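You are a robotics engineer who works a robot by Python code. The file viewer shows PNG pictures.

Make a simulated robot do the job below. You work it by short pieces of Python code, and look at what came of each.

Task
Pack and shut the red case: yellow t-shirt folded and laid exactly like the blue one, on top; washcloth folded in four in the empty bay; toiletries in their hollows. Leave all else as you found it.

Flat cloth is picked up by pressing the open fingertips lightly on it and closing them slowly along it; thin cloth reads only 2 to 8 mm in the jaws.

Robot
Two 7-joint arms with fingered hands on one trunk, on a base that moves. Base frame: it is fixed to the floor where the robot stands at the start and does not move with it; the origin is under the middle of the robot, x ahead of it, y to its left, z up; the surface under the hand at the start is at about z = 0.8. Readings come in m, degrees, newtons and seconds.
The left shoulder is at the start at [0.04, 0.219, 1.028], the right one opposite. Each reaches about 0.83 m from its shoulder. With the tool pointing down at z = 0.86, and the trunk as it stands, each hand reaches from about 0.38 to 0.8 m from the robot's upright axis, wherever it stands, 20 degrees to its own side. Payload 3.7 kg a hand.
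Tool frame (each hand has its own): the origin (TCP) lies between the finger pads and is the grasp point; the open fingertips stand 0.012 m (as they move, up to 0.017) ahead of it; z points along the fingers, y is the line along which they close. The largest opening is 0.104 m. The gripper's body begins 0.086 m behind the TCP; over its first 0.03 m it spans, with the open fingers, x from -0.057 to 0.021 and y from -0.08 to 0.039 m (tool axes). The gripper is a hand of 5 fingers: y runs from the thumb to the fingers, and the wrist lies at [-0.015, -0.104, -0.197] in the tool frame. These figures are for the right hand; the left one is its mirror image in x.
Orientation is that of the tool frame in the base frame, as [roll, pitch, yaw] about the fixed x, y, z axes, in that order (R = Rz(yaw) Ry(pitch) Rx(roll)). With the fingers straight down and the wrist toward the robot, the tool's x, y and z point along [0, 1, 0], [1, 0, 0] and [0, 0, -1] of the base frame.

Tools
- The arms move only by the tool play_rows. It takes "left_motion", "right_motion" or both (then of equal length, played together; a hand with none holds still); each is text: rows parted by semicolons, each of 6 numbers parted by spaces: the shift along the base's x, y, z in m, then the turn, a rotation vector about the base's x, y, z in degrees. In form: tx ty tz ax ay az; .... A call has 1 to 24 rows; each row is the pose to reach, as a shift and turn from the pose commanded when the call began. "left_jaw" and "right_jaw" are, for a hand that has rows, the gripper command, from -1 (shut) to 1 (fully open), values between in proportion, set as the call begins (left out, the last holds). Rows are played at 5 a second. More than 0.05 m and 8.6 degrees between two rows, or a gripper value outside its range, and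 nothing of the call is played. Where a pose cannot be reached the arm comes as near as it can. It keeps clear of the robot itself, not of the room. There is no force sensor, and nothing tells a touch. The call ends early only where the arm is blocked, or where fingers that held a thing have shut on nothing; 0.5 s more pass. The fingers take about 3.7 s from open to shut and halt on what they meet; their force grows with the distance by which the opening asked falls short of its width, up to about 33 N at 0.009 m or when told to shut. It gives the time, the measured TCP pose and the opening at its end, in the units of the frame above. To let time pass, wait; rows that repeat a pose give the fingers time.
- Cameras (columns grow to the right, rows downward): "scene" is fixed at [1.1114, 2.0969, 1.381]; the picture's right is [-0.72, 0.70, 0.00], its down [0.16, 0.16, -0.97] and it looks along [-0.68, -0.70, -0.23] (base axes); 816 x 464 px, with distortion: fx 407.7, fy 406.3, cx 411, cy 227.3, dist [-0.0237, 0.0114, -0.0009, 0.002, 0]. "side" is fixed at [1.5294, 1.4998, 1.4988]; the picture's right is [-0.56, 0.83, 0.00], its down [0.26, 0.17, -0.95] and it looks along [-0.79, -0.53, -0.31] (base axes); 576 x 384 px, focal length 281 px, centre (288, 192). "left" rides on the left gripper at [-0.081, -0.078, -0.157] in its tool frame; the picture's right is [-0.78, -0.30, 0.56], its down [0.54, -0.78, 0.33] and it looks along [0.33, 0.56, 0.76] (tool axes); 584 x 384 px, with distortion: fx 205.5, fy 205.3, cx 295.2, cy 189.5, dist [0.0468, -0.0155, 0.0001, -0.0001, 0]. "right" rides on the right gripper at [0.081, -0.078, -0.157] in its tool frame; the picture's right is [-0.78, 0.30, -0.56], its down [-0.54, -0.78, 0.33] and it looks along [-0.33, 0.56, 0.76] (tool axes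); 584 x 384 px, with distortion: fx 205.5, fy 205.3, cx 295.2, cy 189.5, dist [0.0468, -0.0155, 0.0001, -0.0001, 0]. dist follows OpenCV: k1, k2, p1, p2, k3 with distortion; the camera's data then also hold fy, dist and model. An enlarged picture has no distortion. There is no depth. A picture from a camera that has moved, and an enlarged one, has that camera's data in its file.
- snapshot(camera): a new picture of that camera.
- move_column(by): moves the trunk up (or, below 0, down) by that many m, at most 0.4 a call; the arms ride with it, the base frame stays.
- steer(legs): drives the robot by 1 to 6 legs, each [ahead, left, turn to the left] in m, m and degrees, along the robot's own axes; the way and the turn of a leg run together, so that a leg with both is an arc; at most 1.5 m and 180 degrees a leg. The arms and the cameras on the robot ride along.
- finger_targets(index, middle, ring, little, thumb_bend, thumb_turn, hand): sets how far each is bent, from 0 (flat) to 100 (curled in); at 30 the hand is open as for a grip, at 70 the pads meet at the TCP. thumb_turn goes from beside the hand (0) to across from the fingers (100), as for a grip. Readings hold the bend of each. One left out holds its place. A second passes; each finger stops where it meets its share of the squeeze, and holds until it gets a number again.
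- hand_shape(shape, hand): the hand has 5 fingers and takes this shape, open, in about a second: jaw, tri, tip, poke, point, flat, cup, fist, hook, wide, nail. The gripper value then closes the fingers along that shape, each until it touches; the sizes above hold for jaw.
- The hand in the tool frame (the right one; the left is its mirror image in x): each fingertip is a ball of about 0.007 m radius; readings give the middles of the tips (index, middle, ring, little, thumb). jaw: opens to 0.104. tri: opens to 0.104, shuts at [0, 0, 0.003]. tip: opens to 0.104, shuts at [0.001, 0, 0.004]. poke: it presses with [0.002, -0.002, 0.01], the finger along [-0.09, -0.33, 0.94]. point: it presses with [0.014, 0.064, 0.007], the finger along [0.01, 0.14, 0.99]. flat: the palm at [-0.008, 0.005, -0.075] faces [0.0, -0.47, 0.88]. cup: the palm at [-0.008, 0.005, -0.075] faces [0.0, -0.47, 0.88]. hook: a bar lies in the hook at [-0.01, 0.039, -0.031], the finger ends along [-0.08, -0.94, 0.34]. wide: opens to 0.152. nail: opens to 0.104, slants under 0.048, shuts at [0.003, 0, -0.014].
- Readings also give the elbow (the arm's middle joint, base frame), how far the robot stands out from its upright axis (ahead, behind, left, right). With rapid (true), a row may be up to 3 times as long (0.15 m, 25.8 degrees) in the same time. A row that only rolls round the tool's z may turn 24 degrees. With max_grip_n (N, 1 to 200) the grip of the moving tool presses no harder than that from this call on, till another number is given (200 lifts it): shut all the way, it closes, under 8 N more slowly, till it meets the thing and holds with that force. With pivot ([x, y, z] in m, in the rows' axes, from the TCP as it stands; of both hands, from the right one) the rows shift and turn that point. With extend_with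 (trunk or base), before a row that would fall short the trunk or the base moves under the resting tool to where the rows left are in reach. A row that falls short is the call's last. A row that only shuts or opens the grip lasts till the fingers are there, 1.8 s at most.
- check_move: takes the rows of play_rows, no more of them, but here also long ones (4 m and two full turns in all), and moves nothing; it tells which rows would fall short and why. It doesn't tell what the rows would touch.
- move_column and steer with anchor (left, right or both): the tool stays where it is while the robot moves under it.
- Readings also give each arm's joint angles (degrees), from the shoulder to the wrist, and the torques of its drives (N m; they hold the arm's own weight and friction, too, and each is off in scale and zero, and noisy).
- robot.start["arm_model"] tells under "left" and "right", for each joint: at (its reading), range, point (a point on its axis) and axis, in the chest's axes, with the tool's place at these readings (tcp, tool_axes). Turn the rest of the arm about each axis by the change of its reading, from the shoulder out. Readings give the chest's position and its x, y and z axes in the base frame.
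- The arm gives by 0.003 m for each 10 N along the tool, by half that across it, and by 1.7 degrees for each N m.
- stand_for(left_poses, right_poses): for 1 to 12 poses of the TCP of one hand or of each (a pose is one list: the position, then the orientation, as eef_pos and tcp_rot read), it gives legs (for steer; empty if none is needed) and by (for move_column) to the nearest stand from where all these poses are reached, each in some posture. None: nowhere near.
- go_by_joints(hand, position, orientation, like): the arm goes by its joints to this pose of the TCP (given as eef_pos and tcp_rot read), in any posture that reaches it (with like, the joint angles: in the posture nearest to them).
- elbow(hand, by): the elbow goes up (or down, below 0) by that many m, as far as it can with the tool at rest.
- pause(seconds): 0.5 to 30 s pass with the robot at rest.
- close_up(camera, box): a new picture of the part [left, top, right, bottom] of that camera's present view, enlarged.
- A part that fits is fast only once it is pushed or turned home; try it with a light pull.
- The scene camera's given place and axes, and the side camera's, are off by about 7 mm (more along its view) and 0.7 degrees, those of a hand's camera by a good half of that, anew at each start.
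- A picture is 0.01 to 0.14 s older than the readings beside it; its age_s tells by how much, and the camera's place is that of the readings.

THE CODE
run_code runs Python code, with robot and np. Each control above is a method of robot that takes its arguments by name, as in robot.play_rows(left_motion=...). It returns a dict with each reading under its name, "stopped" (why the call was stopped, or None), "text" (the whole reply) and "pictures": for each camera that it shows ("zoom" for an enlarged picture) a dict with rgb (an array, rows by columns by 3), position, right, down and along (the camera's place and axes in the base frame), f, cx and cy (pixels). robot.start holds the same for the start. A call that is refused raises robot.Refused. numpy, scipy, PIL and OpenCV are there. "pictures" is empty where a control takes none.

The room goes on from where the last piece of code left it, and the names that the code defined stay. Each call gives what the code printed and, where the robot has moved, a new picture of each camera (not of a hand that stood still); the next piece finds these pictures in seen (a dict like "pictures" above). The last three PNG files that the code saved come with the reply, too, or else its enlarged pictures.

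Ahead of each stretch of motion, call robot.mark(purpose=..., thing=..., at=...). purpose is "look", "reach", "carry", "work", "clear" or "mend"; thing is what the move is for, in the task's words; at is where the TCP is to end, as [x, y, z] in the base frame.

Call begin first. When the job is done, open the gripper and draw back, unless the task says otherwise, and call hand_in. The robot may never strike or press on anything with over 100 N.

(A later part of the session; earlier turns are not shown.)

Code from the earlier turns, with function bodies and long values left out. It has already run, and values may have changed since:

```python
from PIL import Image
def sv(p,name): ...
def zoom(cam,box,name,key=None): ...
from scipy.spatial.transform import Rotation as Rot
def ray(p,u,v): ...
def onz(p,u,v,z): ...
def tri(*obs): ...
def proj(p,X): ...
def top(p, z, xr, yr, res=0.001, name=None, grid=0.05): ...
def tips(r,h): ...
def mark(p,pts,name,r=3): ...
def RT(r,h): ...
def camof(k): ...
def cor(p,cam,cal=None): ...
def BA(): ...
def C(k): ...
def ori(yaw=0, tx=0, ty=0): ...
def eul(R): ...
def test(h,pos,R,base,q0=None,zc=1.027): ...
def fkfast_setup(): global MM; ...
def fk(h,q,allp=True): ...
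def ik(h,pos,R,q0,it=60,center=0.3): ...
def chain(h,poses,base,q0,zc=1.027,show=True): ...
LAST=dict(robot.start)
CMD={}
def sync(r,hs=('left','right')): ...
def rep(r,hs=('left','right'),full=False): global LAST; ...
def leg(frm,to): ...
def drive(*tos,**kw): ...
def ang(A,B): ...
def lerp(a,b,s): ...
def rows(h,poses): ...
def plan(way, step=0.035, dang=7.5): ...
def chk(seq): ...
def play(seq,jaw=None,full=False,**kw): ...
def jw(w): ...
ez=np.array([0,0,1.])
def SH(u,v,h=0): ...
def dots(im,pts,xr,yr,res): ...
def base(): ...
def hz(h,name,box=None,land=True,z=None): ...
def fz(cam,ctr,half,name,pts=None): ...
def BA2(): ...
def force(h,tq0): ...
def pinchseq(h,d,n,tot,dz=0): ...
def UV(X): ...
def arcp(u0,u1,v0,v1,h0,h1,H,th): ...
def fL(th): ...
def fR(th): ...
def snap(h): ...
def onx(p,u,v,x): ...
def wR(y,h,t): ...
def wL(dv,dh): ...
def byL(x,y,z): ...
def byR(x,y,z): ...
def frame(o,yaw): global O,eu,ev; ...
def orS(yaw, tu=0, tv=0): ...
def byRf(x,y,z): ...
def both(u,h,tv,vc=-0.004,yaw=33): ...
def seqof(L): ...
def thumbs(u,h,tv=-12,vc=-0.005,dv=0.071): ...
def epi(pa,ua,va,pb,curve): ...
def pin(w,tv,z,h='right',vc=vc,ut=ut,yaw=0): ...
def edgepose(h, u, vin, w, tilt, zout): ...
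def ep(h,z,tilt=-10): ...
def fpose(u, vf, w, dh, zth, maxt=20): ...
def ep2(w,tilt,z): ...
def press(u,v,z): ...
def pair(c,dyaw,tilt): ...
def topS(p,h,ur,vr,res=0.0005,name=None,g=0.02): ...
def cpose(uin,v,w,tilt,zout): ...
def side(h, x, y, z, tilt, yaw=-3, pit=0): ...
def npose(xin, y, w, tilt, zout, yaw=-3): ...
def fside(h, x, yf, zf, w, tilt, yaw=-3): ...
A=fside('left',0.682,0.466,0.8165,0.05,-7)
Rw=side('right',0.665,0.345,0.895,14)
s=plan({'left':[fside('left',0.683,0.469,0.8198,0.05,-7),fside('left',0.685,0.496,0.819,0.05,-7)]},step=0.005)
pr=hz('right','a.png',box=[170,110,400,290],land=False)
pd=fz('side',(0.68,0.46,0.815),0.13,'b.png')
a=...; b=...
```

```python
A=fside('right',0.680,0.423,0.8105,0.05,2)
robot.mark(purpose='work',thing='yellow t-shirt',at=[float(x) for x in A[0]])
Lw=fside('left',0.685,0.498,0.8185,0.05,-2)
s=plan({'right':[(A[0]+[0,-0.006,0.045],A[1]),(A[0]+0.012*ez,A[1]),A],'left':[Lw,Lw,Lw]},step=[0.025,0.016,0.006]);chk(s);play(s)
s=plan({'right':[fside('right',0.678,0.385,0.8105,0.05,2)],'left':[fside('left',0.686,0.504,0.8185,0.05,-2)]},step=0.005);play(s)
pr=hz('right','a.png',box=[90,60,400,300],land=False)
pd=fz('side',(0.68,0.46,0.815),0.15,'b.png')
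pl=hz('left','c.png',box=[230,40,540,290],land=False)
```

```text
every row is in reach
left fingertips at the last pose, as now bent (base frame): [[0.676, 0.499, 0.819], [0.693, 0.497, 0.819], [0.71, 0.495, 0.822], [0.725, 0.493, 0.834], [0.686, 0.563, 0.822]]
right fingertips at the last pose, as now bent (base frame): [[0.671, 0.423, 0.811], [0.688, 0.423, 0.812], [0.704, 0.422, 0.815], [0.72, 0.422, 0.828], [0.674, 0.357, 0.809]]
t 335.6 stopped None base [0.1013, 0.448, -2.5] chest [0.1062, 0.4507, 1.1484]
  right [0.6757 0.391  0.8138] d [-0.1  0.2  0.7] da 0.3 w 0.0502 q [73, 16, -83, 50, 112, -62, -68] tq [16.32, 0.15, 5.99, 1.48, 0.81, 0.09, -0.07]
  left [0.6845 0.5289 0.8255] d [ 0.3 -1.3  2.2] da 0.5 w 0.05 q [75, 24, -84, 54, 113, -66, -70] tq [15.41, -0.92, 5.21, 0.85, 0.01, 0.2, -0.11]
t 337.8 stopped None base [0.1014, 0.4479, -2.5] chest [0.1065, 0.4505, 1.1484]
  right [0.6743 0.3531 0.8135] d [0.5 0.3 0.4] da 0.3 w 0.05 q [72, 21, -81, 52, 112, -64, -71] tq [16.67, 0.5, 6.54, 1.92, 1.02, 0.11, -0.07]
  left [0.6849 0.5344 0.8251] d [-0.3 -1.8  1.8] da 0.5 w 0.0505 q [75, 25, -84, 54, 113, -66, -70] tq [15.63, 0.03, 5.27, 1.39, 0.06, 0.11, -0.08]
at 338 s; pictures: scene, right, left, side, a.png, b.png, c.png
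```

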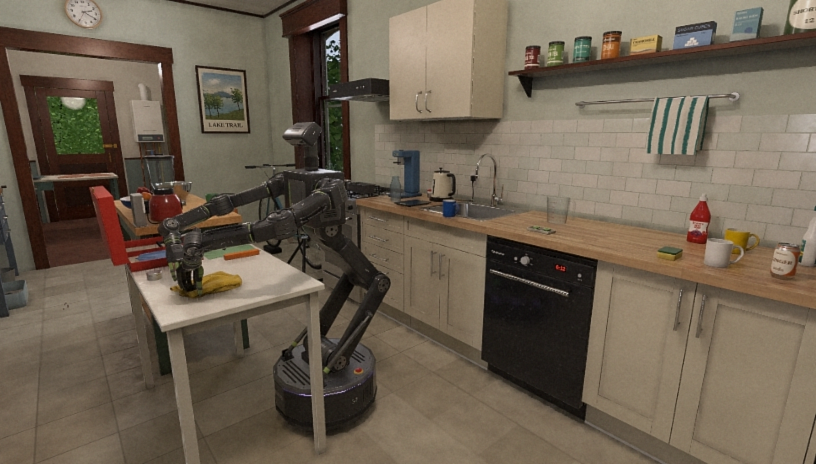

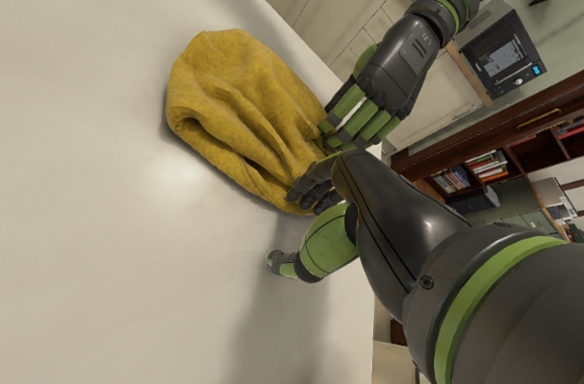

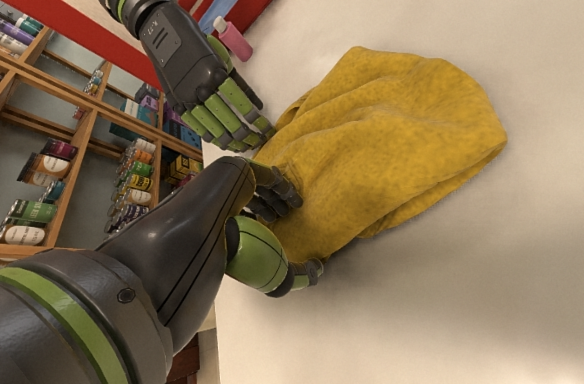

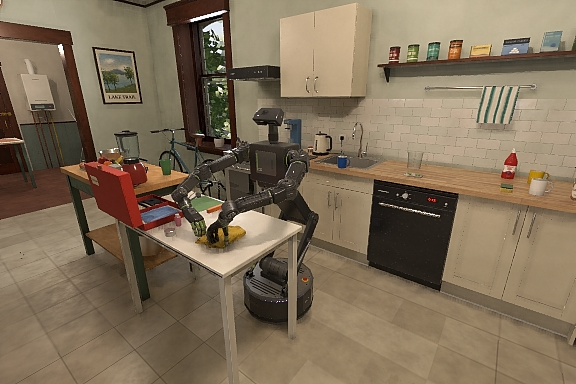

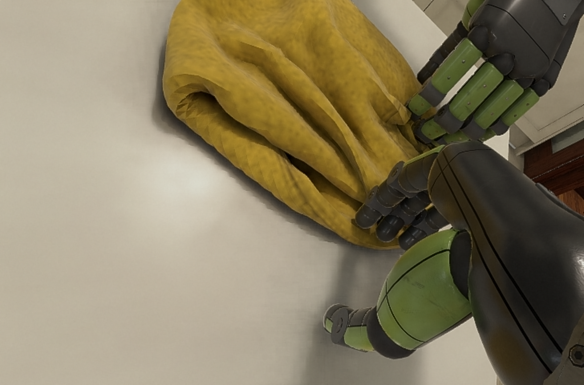

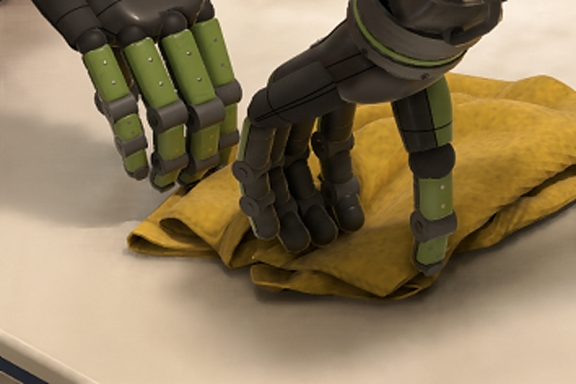

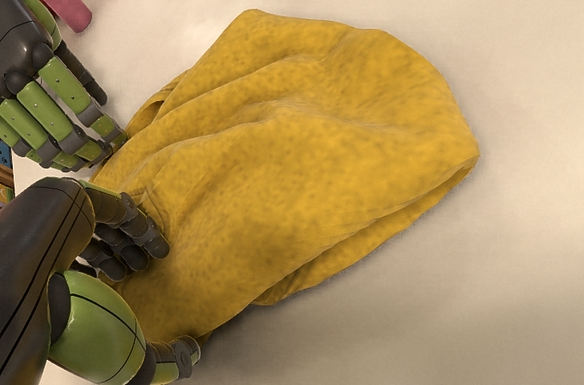

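```python
Rw=fside('right',0.672,0.425,0.855,0.042,14);Lw=fside('left',0.668,0.53,0.855,0.042,14)
robot.mark(purpose='mend',thing='yellow t-shirt',at=[float(x) for x in Rw[0]])
s=plan({'right':[(CMD['right'][0]+0.025*ez,CMD['right'][1]),Rw],'left':[(CMD['left'][0]+0.02*ez,CMD['left'][1]),Lw]},step=0.018);play(s,jaw={'left':jw(0.042),'right':jw(0.042)})
pr=hz('right','a.png',box=[150,110,380,300],land=False)
pl=hz('left','c.png',box=[240,110,480,300],land=False)
pd=fz('side',(0.68,0.49,0.815),0.12,'b.png')
```

```text
t 339.5 stopped stopped in row 5 (left hand): the held thing left the tool; the commanded pose is now the measured one base [0.1014, 0.448, -2.6] chest [0.107, 0.4512, 1.15]
  right [0.6686 0.3967 0.852 ] d [ 0.6 -0.2  0.2] da 0.3 w 0.0421 q [70, 22, -76, 57, 119, -61, -72] tq [16.56, -0.02, 6.87, 1.94, 1.23, 0.09, -0.17]
  left [0.6672 0.558  0.8517] d [ 0.2 -0.4 -0.1] da 0.4 w 0.0348 q [69, 34, -76, 60, 125, -67, -80] tq [16.77, -0.48, 6.8, 1.98, 0.84, 0.15, 0.03]
!! clock: 339.5
left_eef_pos: [0.6672, 0.558, 0.8517]
left_tcp_rot: [165.8, -0.3, -2.8]
left_width: 0.0348
left_shape: jaw
left_bend: [55.0, 54.0, 58.0, 55.0, 56.0, 100.0]
left_fingertips: [[-0.0058, 0.0277, 0.0044], [0.0114, 0.0265, 0.0037], [0.0282, 0.0224, -0.0001], [0.0431, 0.0281, -0.0124], [-0.0001, -0.0269, 0.0033]]
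left_joint angles: [69.4, 34.5, -75.8, 59.7, 124.8, -67.0, -80.2]
left_joint torques: [16.77, -0.48, 6.8, 1.98, 0.84, 0.15, 0.03]
left_elbow: [0.4171, 0.82, 1.059]
right_eef_pos:
at 340 s; pictures: scene, right, left, side, a.png, c.png, b.png
```

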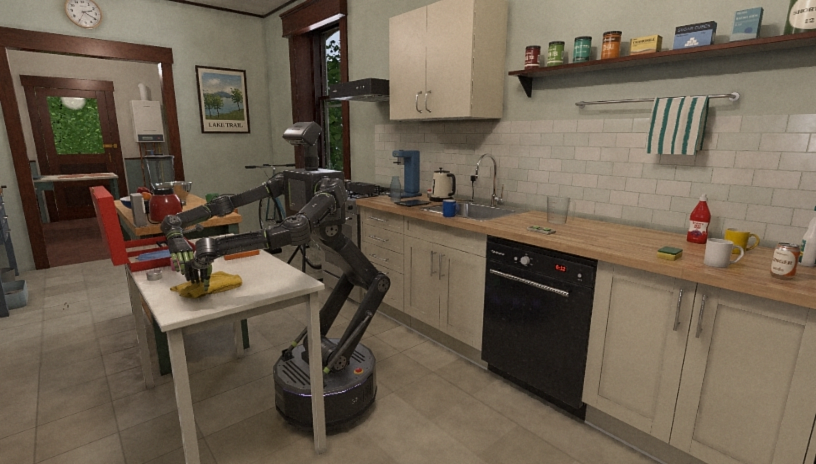

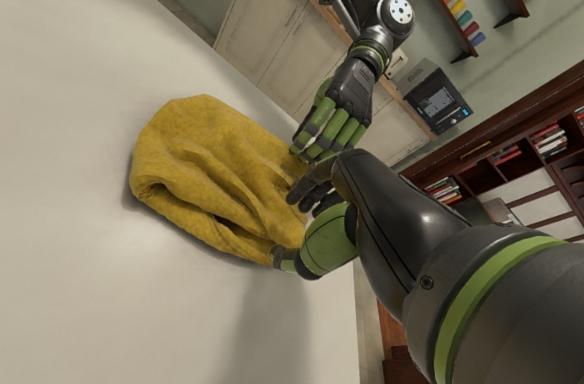

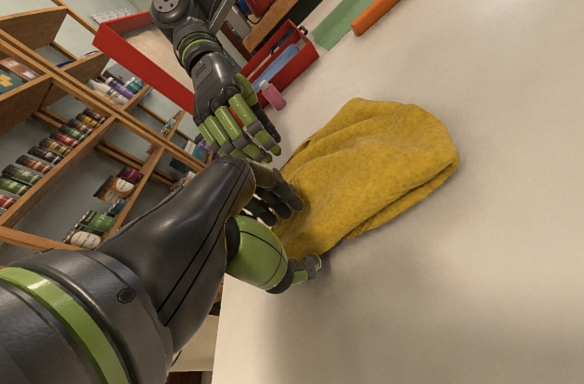

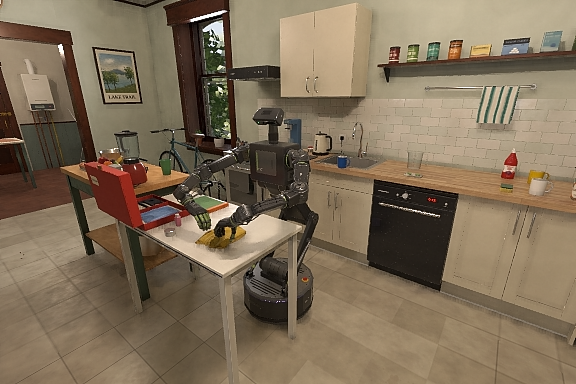

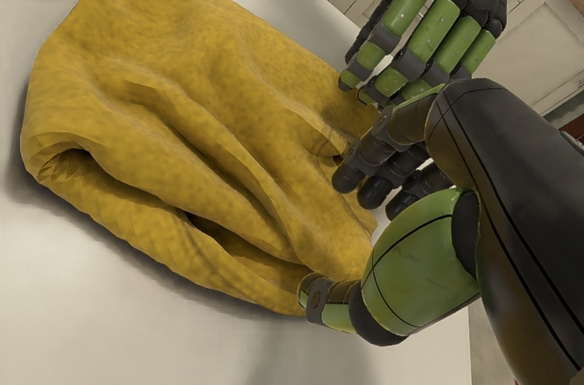

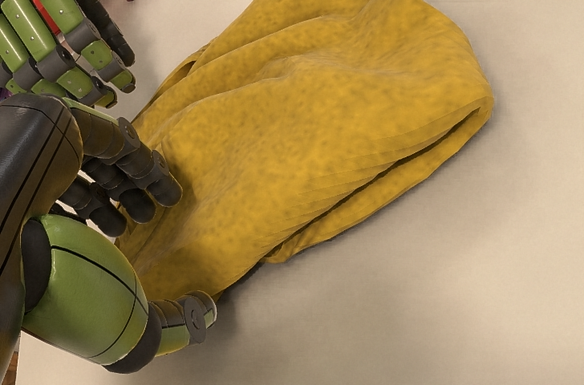

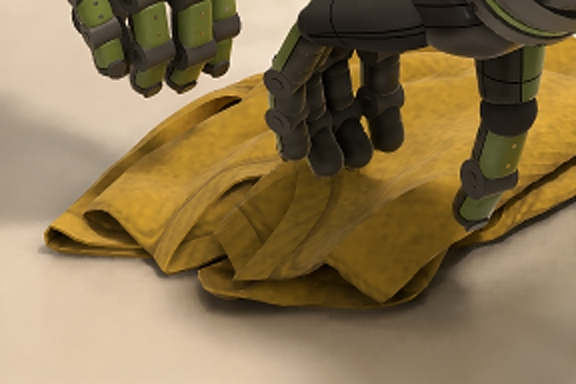

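```python
sync(LAST)
ps=fz('scene',(0.68,0.49,0.815),0.13,'c.png')
a=top(pr,0.812,(0.49,0.78),(0.34,0.6),0.0006,grid=0.02);b=top(pl,0.812,(0.49,0.78),(0.34,0.6),0.0006,grid=0.02)
Image.fromarray(np.hstack([a,b])).save('a.png')
for nm,a in [('hemR',(45,237)),('shR',(84,212)),('tipR',(165,274)),('tipL',(234,280)),('shL',(381,302)),('hemLc',(198,275)),('hemL',(410,303))]:
    print(nm,onz(pd,*a,0.806).round(3))
```

```text
hemR [0.748 0.413 0.806]
shR [0.725 0.409 0.806]
tipR [0.741 0.479 0.806]
tipL [0.729 0.506 0.806]
shL [0.708 0.569 0.806]
hemLc [0.734 0.491 0.806]
hemL [0.702 0.579 0.806]
at 340 s; pictures: c.png, a.png
```

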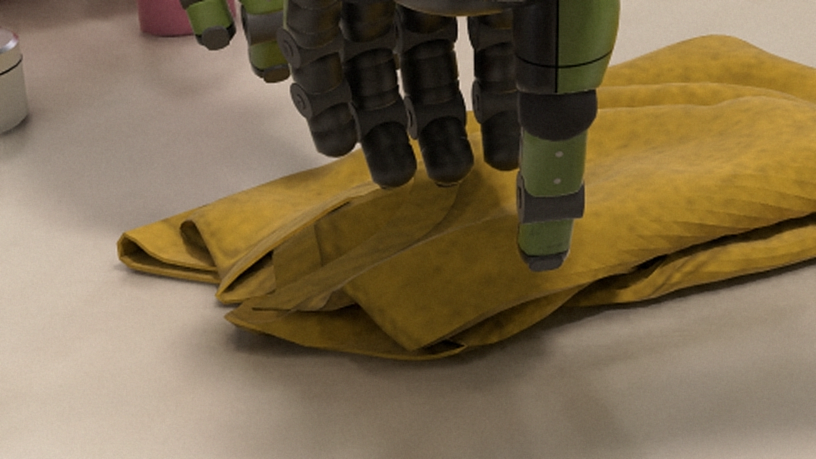

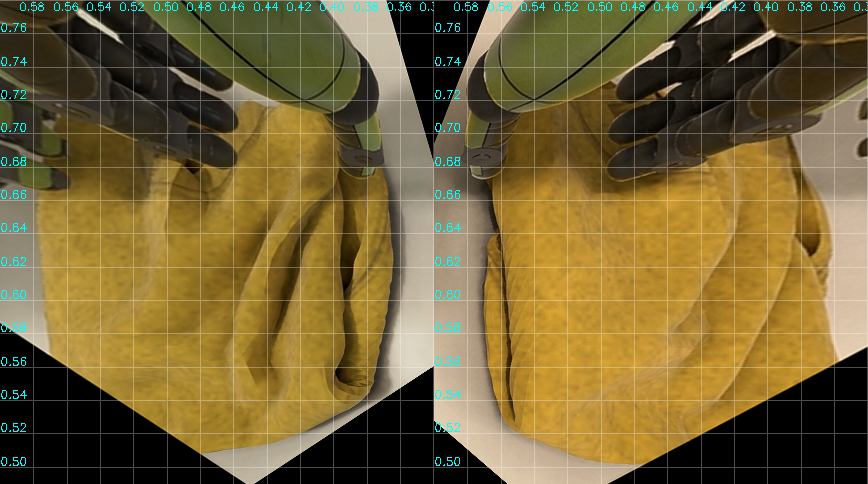

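```python
def scoop(Pin,R,w,zout,outer='thumb'):
    d=w+0.0145;i=np.array([0,d/2,0.0035]);o=i*[1,-1,1]
    if outer!='thumb': i,o=o,i
    T=np.array([Pin[0],Pin[1],0])-R@i;T[2]=zout-(R@o)[2];return (T,R)
PSI=31
def oR(t,y=-3): return Rot.from_euler('z',y,degrees=True).as_matrix()@ori(PSI,0,t)
def oL(t,y=-3): return Rot.from_euler('z',y,degrees=True).as_matrix()@ori(-PSI,0,t)
qr=np.array(LAST['right_joint angles']);ql=np.array(LAST['left_joint angles'])
for b in [(0.1014,0.448,-2.6),(0.03,0.46,-3)]:
    print(b)
    chain('right',[scoop((0.6,0.402),ori(60,0,-10),0.046,0.87),scoop((0.55,0.402),oR(-16),0.046,0.803),scoop((0.55,0.402),oR(-32),0.0,0.803),(np.array([0.6,0.4,1.05]),oR(-5))],b,qr,zc=1.15)
    chain('left',[scoop((0.6,0.526),ori(-60,0,-10),0.046,0.87),scoop((0.55,0.526),oL(-16),0.046,0.808),scoop((0.55,0.526),oL(-32),0.0,0.808),(np.array([0.6,0.526,1.05]),oL(-5))],b,ql,zc=1.15)
b=(0.08,0.0,-3)
chain('right',[(np.array([0.73,-0.117,1.05]),oR(-15)),(np.array([0.565,-0.107,0.845]),oR(-25))],b,qr,zc=1.15)
o=chain('left',[(np.array([0.73,0.009,1.05]),oL(-15)),(np.array([0.565,0.019,0.845]),oL(-25))],b,ql,zc=1.15)
```

```text
(0.1014, 0.448, -2.6)
  right [0.58 0.38 0.88] err 0.000 0.0 marg 35 [ 79.  41. -93. 108.  64. -43.  10.] elb [0.37 0.02 1.1 ]
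  right [0.52 0.39 0.81] err 0.000 0.0 marg 19 [ 52.  38. -86. 124.   7. -69.  61.] elb [0.34 0.04 0.99]
  right [0.54 0.4  0.81] err 0.000 0.0 marg 23 [ 42.  35. -86. 121. -20. -67.  63.] elb [0.31 0.05 0.95]
  right [0.6  0.4  1.05] err 0.000 0.0 marg 35 [ 92.  31. -76. 108.  65. -77.  47.] elb [0.41 0.07 1.17]
  left [0.58 0.55 0.88] err 0.000 0.0 marg 30 [ 77.  54. -91. 113.  65. -41.   7.] elb [0.36 0.9  1.11]
  left [0.52 0.54 0.82] err 0.000 0.0 marg 14 [ 50.  53. -83. 130.   9. -58.  58.] elb [0.32 0.9  1.02]
  left [0.54 0.53 0.81] err 0.000 0.0 marg 17 [ 38.  50. -81. 127. -20. -57.  63.] elb [0.3  0.89 0.98]
  left [0.6  0.53 1.05] err 0.000 0.0 marg 30 [ 91.  44. -74. 114.  70. -73.  38.] elb [0.4  0.86 1.16]
(0.03, 0.46, -3)
  right [0.58 0.38 0.88] err 0.000 0.0 marg 54 [ 80.  35. -92.  90.  79. -40.  -9.] elb [0.32 0.06 1.1 ]
  right [0.52 0.39 0.81] err 0.000 0.0 marg 32 [ 58.  36. -85. 111.  15. -58.  56.] elb [0.28 0.06 1.01]
  right [0.54 0.4  0.81] err 0.000 0.0 marg 35 [ 48.  33. -83. 109. -12. -56.  62.] elb [0.26 0.07 0.97]
  right [0.6  0.4  1.05] err 0.000 0.0 marg 44 [ 92.  27. -77.  91.  68. -71.  34.] elb [0.35 0.1  1.17]
  left [0.58 0.55 0.88] err 0.000 0.0 marg 47 [ 80.  45. -92.  96.  77. -39.  -6.] elb [0.33 0.87 1.11]
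  left [0.52 0.54 0.82] err 0.000 0.0 marg 28 [ 57.  48. -83. 116.  17. -52.  53.] elb [0.29 0.89 1.03]
  left [0.54 0.53 0.81] err 0.000 0.0 marg 29 [ 45.  45. -79. 114. -12. -50.  61.] elb [0.27 0.88 0.99]
  left [0.6  0.53 1.05] err 0.000 0.0 marg 46 [ 93.  38. -78.  96.  72. -68.  29.] elb [0.36 0.84 1.17]
  right [ 0.73 -0.12  1.05] err 0.000 0.0 marg 52 [ 99.  30. -92.  80.  71. -50.  26.] elb [ 0.38 -0.38  1.2 ]
  right [ 0.56 -0.11  0.84] err 0.000 0.0 marg 23 [ 65.  44. -95. 120.   3. -58.  67.] elb [ 0.32 -0.44  1.05]
  left [0.73 0.01 1.05] err 0.000 0.0 marg 48 [100.  25. -93.  80.  68. -51.  31.] elb [0.43 0.32 1.2 ]
  left [0.56 0.02 0.84] err 0.000 0.0 marg 24 [ 66.  38. -97. 119.   3. -63.  70.] elb [0.38 0.38 1.04]
at 340 s; pictures: none, as the robot has not moved
```

```python
w0=0.05
Rw=scoop((0.553,0.404),oR(-14),w0,0.855);Lw=scoop((0.55,0.526),oL(-14),w0,0.855)
robot.mark(purpose='reach',thing='yellow t-shirt',at=[float(x) for x in Rw[0]])
s=plan({'right':[(np.array([0.60,0.385,0.885]),ori(60,6,-6)),Rw],'left':[(np.array([0.60,0.555,0.885]),ori(-66,-6,-6)),Lw]},step=0.03);chk(s);play(s,jaw={'left':jw(w0),'right':jw(w0)})
pr=hz('right','a.png',box=[170,110,400,300])
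pl=hz('left','b.png',box=[190,110,420,300])
a=top(pr,0.811,(0.46,0.66),(0.33,0.6),0.0006,grid=0.02);b=top(pl,0.811,(0.46,0.66),(0.33,0.6),0.0006,grid=0.02)
Image.fromarray(np.hstack([a,b])).save('c.png')
```

```text
every row is in reach
left fingertips at the last pose, as now bent (base frame): [[0.543, 0.524, 0.866], [0.552, 0.538, 0.869], [0.561, 0.552, 0.874], [0.568, 0.562, 0.889], [0.5, 0.56, 0.856]]
right fingertips at the last pose, as now bent (base frame): [[0.546, 0.407, 0.867], [0.555, 0.393, 0.869], [0.56, 0.378, 0.875], [0.566, 0.365, 0.89], [0.5, 0.375, 0.857]]
t 342.1 stopped None base [0.1013, 0.4479, -2.5] chest [0.1052, 0.4511, 1.1497]
  right [0.5245 0.3892 0.8657] d [0.  0.3 0.6] da 0.3 w 0.0489 q [66, 39, -90, 129, 19, -73, 65] tq [10.19, 0.32, 6.98, 2.37, -0.51, 0.14, -0.09]
  left [0.5227 0.5436 0.8653] d [-0.5 -0.4  0.2] da 0.4 w 0.0478 q [63, 54, -87, 134, 20, -63, 59] tq [10.57, 1.11, 6.77, 2.95, -0.63, 0.52, -0.07]
at 342 s; pictures: scene, right, left, side, a.png, b.png, c.png
```

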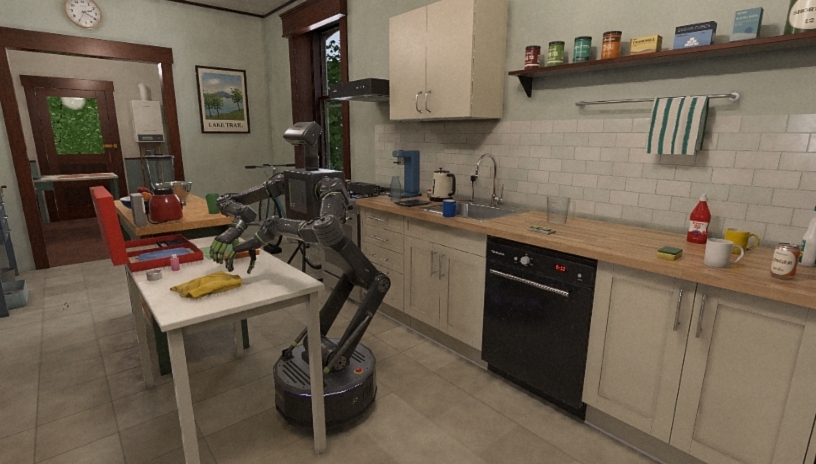

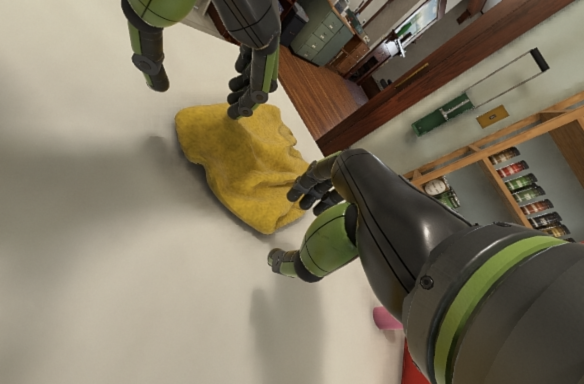

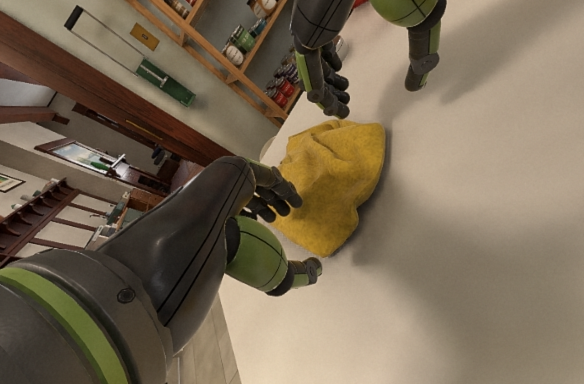

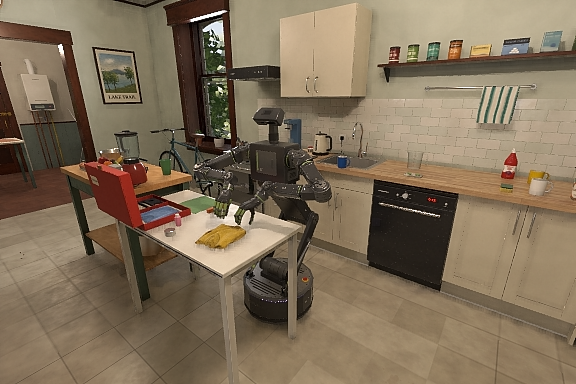

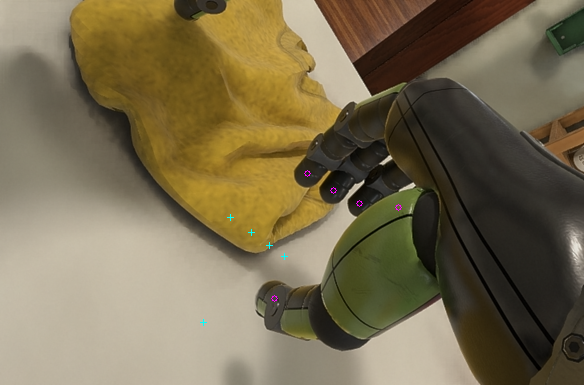

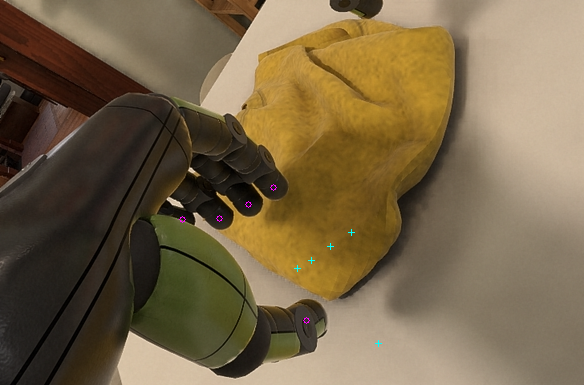

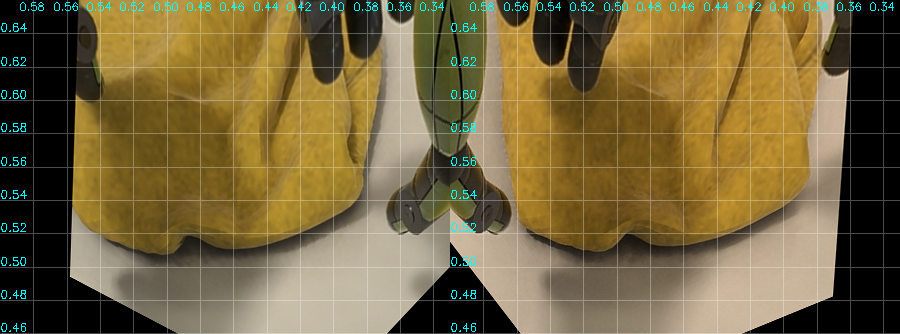

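```python
w0=0.049;PR=(0.562,0.412);PL=(0.549,0.534)
Rw=scoop(PR,oR(-18),w0,0.8015);Lw=scoop(PL,oL(-18),w0,0.8055)
robot.mark(purpose='reach',thing='yellow t-shirt',at=[float(x) for x in Rw[0]])
s=plan({'right':[(Rw[0]+0.012*ez,Rw[1]),Rw],'left':[(Lw[0]+0.012*ez,Lw[1]),Lw]},step=[0.02,0.006]);chk(s);play(s)
print(tips(LAST,'right'),tips(LAST,'left'))
pr=hz('right','a.png',box=[200,130,370,300])
pl=hz('left','b.png',box=[215,130,385,300])
pd=fz('side',(0.56,0.47,0.815),0.13,'c.png')
```

```text
every row is in reach
left fingertips at the last pose, as now bent (base frame): [[0.546, 0.529, 0.821], [0.555, 0.543, 0.824], [0.563, 0.557, 0.83], [0.569, 0.568, 0.845], [0.497, 0.57, 0.806]]
right fingertips at the last pose, as now bent (base frame): [[0.559, 0.417, 0.817], [0.567, 0.402, 0.82], [0.573, 0.388, 0.827], [0.578, 0.376, 0.842], [0.507, 0.381, 0.802]]
t 343.5 stopped None base [0.1013, 0.448, -2.5] chest [0.1028, 0.4513, 1.1501]
  right [0.5325 0.3974 0.8171] d [-1.7  0.3  3.9] da 0.1 w 0.0489 q [60, 36, -94, 123, 5, -69, 68] tq [8.79, 0.82, 5.01, 1.78, 0.03, -0.19, -0.15]
  left [0.5211 0.5513 0.8218] d [-1.8 -0.4  4.6] da 0.2 w 0.0481 q [54, 55, -89, 131, 5, -58, 62] tq [7.67, 1.2, 4.07, 2.25, -0.12, 0.02, -0.1]
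[[0.5582 0.4176 0.821 ]
 [0.5654 0.4024 0.824 ]
 [0.5726 0.3884 0.8299]
 [0.5774 0.3764 0.8461]
 [0.5063 0.3826 0.8056]] [[0.5443 0.5285 0.8257]
 [0.5533 0.5425 0.8278]
 [0.5609 0.5566 0.8345]
 [0.5673 0.5658 0.8493]
 [0.4976 0.57   0.81  ]]
at 344 s; pictures: scene, right, left, side, a.png, b.png, c.png
```

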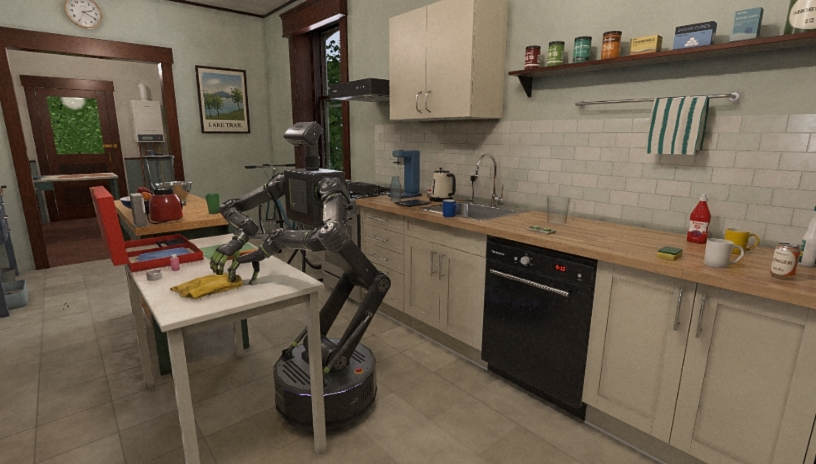

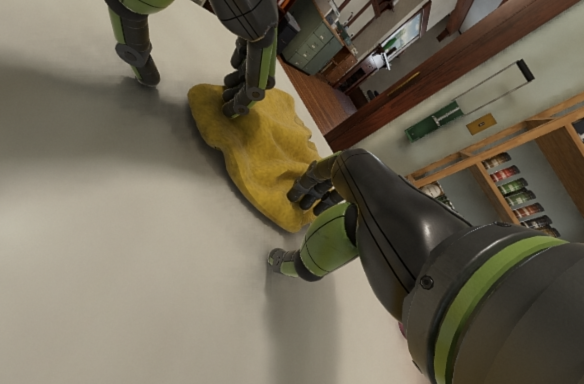

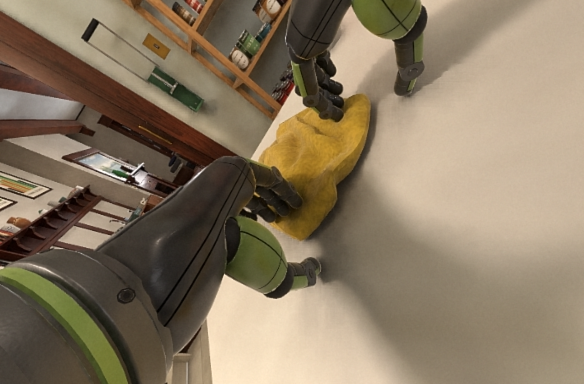

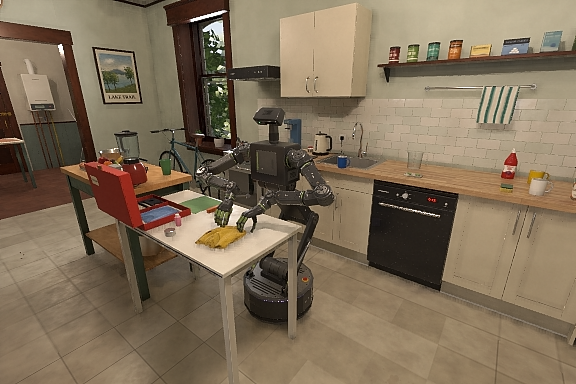

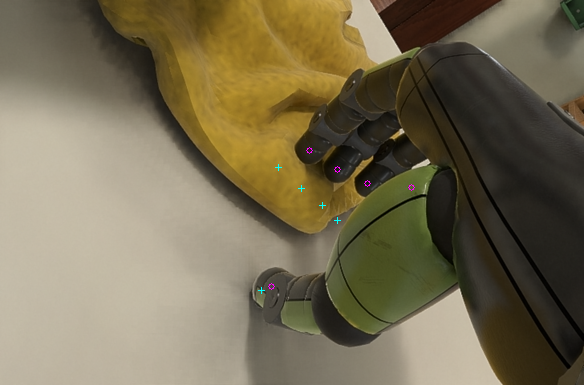

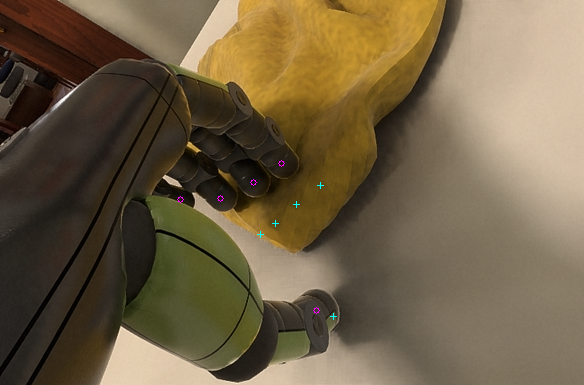

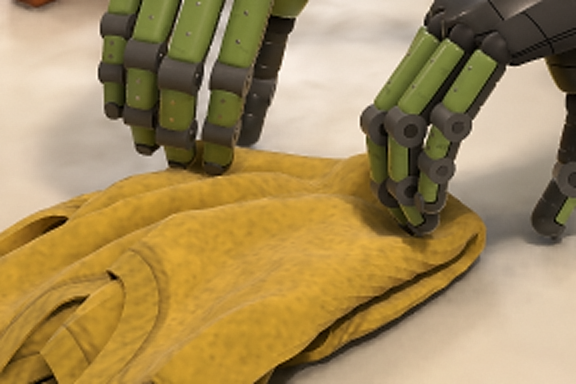

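```python
n=9
s={'right':[scoop(PR,oR(-18-15*min(1,(k+1)/n)),max(0,w0-0.0056*(k+0.6)),0.8035) for k in range(n+3)],
   'left':[scoop(PL,oL(-18-15*min(1,(k+1)/n)),max(0,w0-0.0056*(k+0.6)),0.8078) for k in range(n+3)]}
play(s,jaw={'right':-1,'left':-1})
TR=(np.array([0.56,0.404,0.875]),oR(-26));TL=(np.array([0.562,0.543,0.879]),oL(-26))
robot.mark(purpose='carry',thing='yellow t-shirt',at=[float(x) for x in TR[0]])
s=plan({'right':[TR],'left':[TL]},step=0.012);play(s,full=True)
pr=hz('right','a.png',box=[150,60,400,300],land=False)
pl=hz('left','b.png',box=[215,60,465,300],land=False)
pd=fz('side',(0.62,0.47,0.84),0.17,'c.png')
```

```text
t 346.9 stopped None base [0.1014, 0.448, -2.5] chest [0.1038, 0.4513, 1.15]
  right [0.5536 0.4101 0.813 ] d [-1.1  1.5  3.2] da 0.3 w 0.0 q [54, 33, -98, 119, -18, -70, 73] tq [8.93, 1.04, 4.94, 1.76, -0.04, -0.28, -0.12]
  left [0.5414 0.5383 0.8172] d [-0.7  0.2  3.1] da 0.3 w 0.0 q [45, 51, -90, 127, -23, -59, 70] tq [7.32, 1.69, 4.65, 3.8, -0.31, 0.14, 0.0]
t 348.7 stopped None base [0.1013, 0.4479, -2.5] chest [0.105, 0.4515, 1.1501]
  right [0.5592 0.4036 0.8748] d [-0.8 -0.4 -0.2] da 0.3 w 0.0 q [64, 35, -91, 126, 4, -73, 66] tq [11.99, 0.44, 7.42, 2.34, -0.65, -0.05, -0.12]
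    bend [70.0, 70.0, 72.0, 72.0, 70.0, 100.0] tips [[0.0081, 0.0004, 0.0042], [-0.014, 0.0038, 0.0064], [-0.028, -0.001, -0.0003], [-0.0433, 0.0006, -0.0123], [-0.0031, -0.0091, 0.0027]] elbow [0.369, 0.054, 1.031]
  left [0.5615 0.5429 0.8798] d [-0.5 -0.1  0.8] da 0.2 w 0.0 q [59, 54, -85, 132, 5, -60, 60] tq [10.13, 1.3, 6.96, 3.48, -0.95, 0.18, -0.05]
    bend [69.0, 70.0, 72.0, 72.0, 69.0, 100.0] tips [[-0.0021, 0.0035, 0.0034], [0.0099, 0.0041, 0.0064], [0.0285, 0.0001, 0.0005], [0.0425, 0.0012, -0.0113], [0.0041, -0.0099, 0.0029]] elbow [0.3402, 0.9031, 1.0459]
at 349 s; pictures: scene, right, left, side, a.png, b.png, c.png
```

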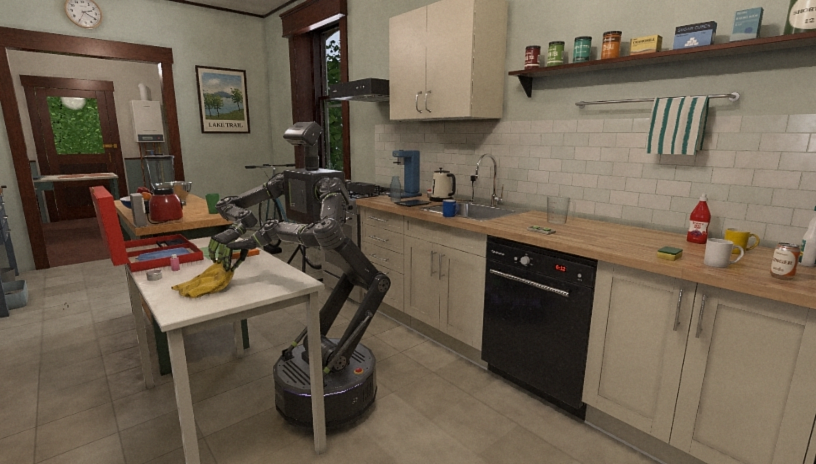

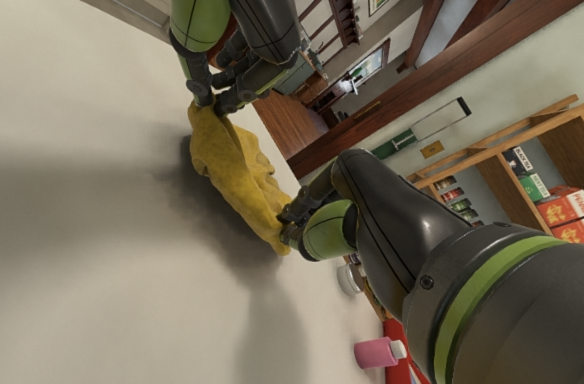

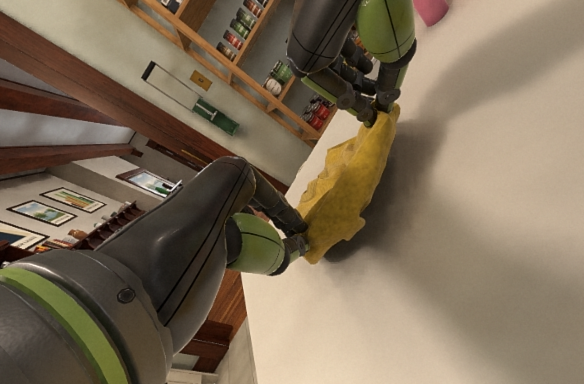

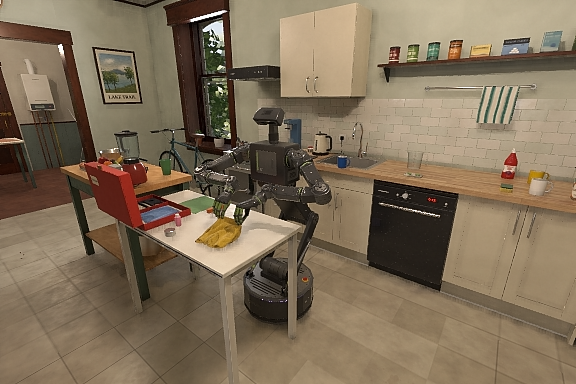

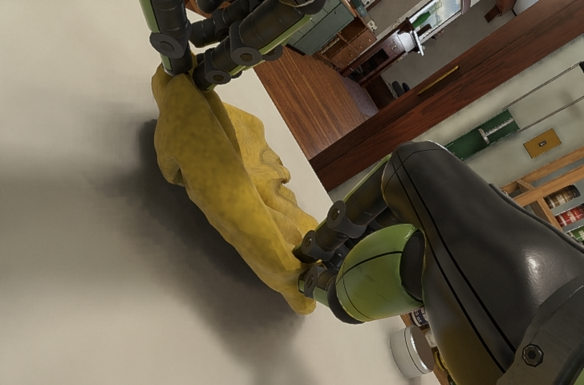

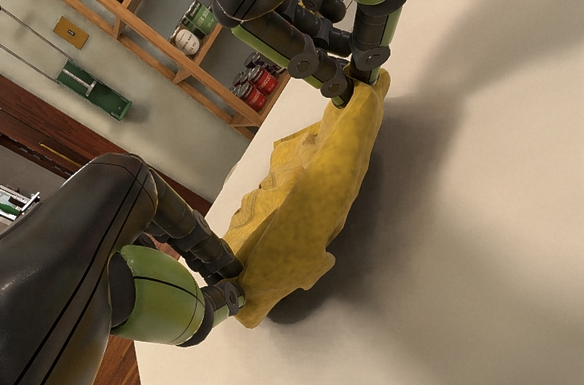

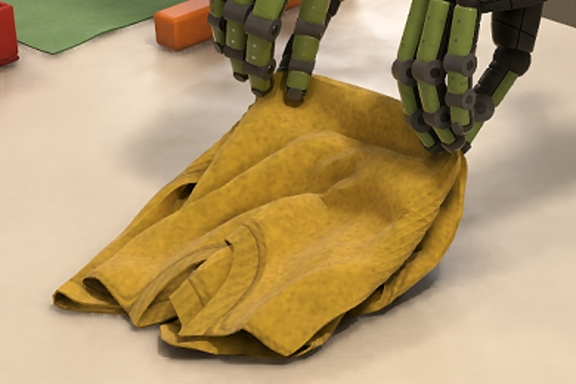

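```python
def pairC(x,y,z,t,sp=0.139,yaw=-3,dz=0.004):
    e=np.array([-np.sin(np.radians(yaw)),np.cos(np.radians(yaw)),0]);c=np.array([x,y,z])
    return {'right':(c-e*sp/2,oR(t,yaw)),'left':(c+e*sp/2+dz*ez,oL(t,yaw))}
W=[pairC(0.585,0.473,0.95,-17),pairC(0.63,0.47,1.04,-6)]
robot.mark(purpose='carry',thing='yellow t-shirt',at=[float(x) for x in W[-1]['right'][0]])
s=plan(seqof(W),step=0.016);chk(s);play(s)
pr=hz('right','a.png',box=[120,60,400,320],land=False)
pd=fz('side',(0.63,0.47,0.93),0.22,'b.png')
ps=fz('scene',(0.63,0.47,0.93),0.27,'c.png')
```

```text
every row is in reach
left fingertips at the last pose, as now bent (base frame): [[0.636, 0.536, 1.041], [0.643, 0.546, 1.039], [0.649, 0.563, 1.046], [0.657, 0.575, 1.059], [0.627, 0.548, 1.041]]
right fingertips at the last pose, as now bent (base frame): [[0.623, 0.408, 1.036], [0.636, 0.391, 1.036], [0.638, 0.376, 1.042], [0.646, 0.363, 1.055], [0.62, 0.394, 1.037]]
t 351.8 stopped None base [0.1013, 0.4479, -2.5] chest [0.1064, 0.4512, 1.1524]
  left [0.6332 0.539  1.0441] d [-0.4 -0.4  0.1] da 0.2 w 0.0 q [91, 44, -76, 108, 70, -70, 33] tq [13.93, -1.8, 8.29, 0.39, -0.59, 0.56, 0.0]
  right [0.6264 0.4014 1.0402] d [0.  0.8 0.2] da 0.1 w 0.0 q [89, 30, -74, 104, 62, -76, 43] tq [14.59, 0.1, 8.45, 0.34, -0.37, 0.36, -0.04]
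at 353 s; pictures: scene, right, left, side, a.png, b.png, c.png
```

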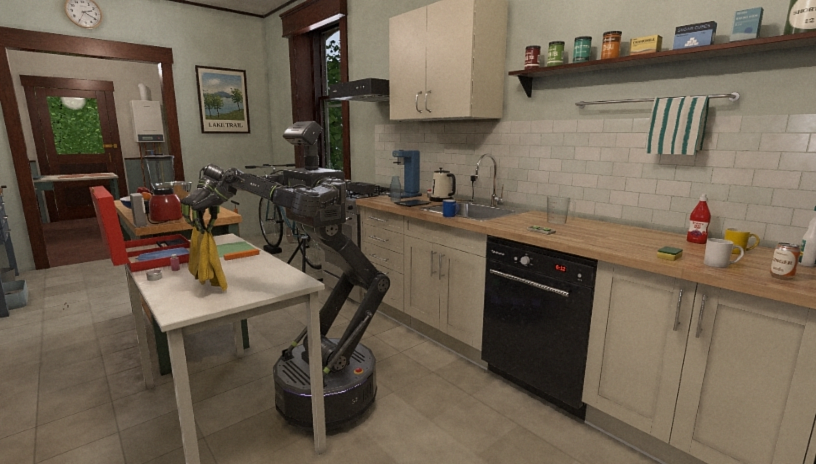

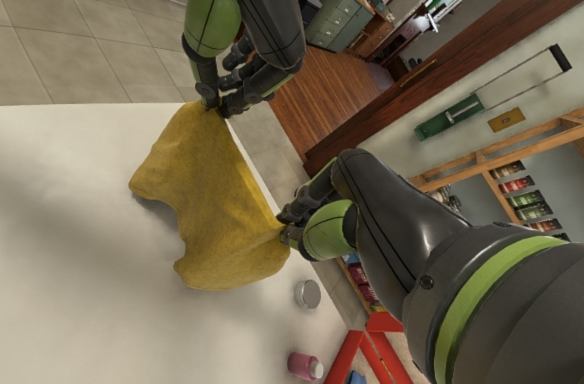

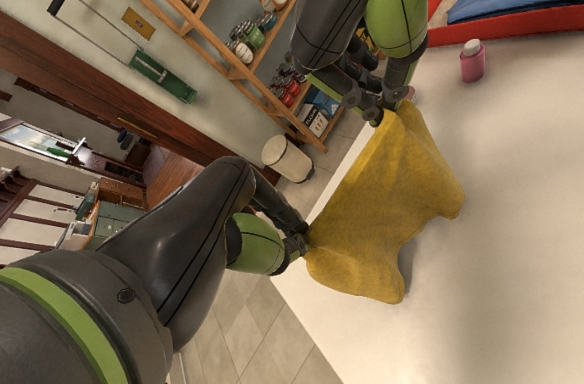

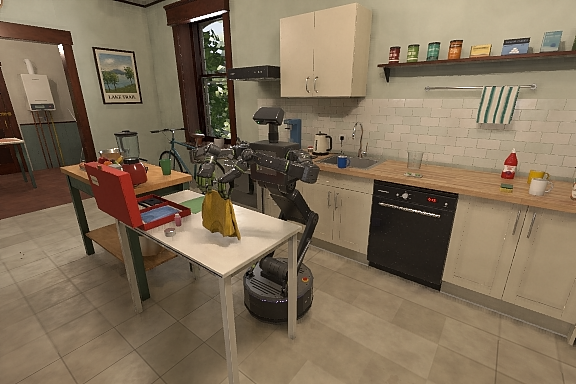

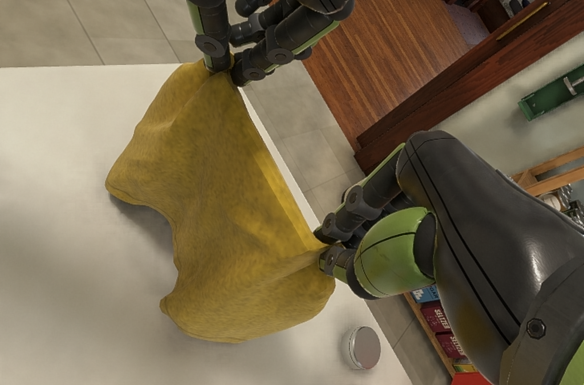

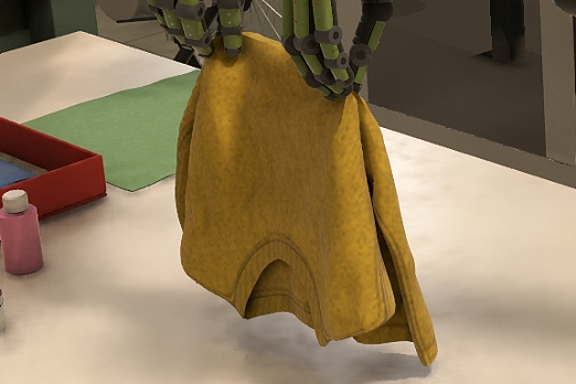

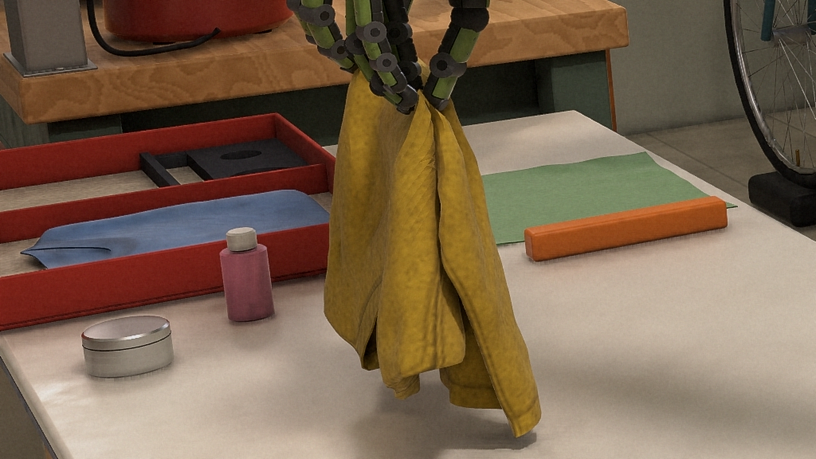

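```python
for nm,a,b in [('shR',(181,268),(324,315)),('tipR',(246,318),(368,369)),('tipL',(323,344),(403,399)),('shL',(392,318),(464,362)),('hemL',(430,366),(517,438)),('hemL2',(436,352),(540,422))]:
    X,res=tri((pd,*a),(ps,*b));print(nm,X.round(3),res)
pl=hz('left','a.png',box=[280,80,500,320],land=False)
pr=hz('right','b.png',box=[110,80,330,320],land=False)
pd2=fz('side',(0.63,0.49,0.86),0.14,'c.png')
```

```text
shR [0.663 0.372 0.855] [0.0017, 0.0017]
tipR [0.658 0.438 0.829] [0.0001, 0.0001]
tipL [0.664 0.53  0.835] [0.0009, 0.0009]
shL [0.642 0.583 0.866] [0.0024, 0.0024]
hemL [0.615 0.591 0.812] [0.0014, 0.0014]
hemL2 [0.596 0.58  0.814] [0.0001, 0.0001]
at 353 s; pictures: a.png, b.png, c.png
```

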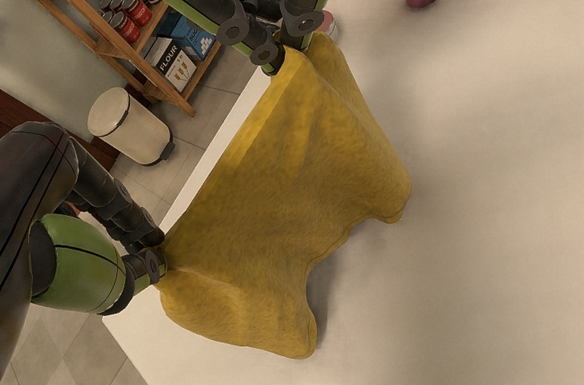

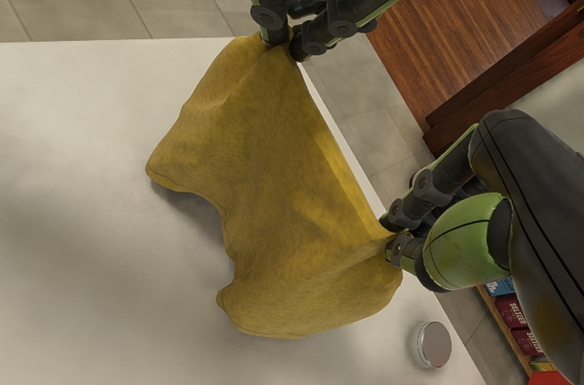

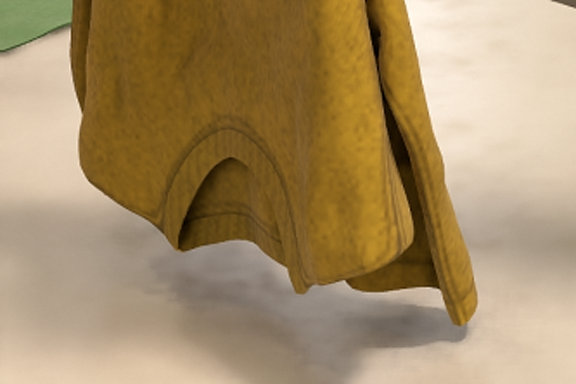

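```python
W=[pairC(0.76,0.47,1.055,-18),pairC(0.875,0.468,1.045,-32),pairC(0.882,0.468,0.99,-36),pairC(0.865,0.468,0.905,-38),pairC(0.81,0.47,0.858,-40),pairC(0.74,0.474,0.842,-38),pairC(0.56,0.484,0.832,-30),pairC(0.535,0.485,0.82,-28)]
robot.mark(purpose='carry',thing='yellow t-shirt',at=[float(x) for x in W[-1]['right'][0]])
s1=plan(seqof(W[:4]),step=[0.03,0.025,0.02,0.022]);chk(s1)
sall=plan(seqof(W),step=0.03);r=chk(sall)
```

```text
every row is in reach
left fingertips at the last pose, as now bent (base frame): [[0.872, 0.534, 0.908], [0.879, 0.544, 0.91], [0.881, 0.561, 0.918], [0.881, 0.573, 0.933], [0.865, 0.546, 0.903]]
right fingertips at the last pose, as now bent (base frame): [[0.861, 0.406, 0.9], [0.871, 0.389, 0.906], [0.87, 0.374, 0.914], [0.87, 0.362, 0.929], [0.857, 0.392, 0.899]]
every row is in reach
left fingertips at the last pose, as now bent (base frame): [[0.542, 0.551, 0.822], [0.549, 0.561, 0.823], [0.552, 0.578, 0.831], [0.555, 0.59, 0.846], [0.534, 0.563, 0.818]]
right fingertips at the last pose, as now bent (base frame): [[0.53, 0.423, 0.815], [0.541, 0.406, 0.82], [0.542, 0.391, 0.827], [0.544, 0.379, 0.842], [0.526, 0.409, 0.815]]
at 353 s; pictures: scene, side
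```

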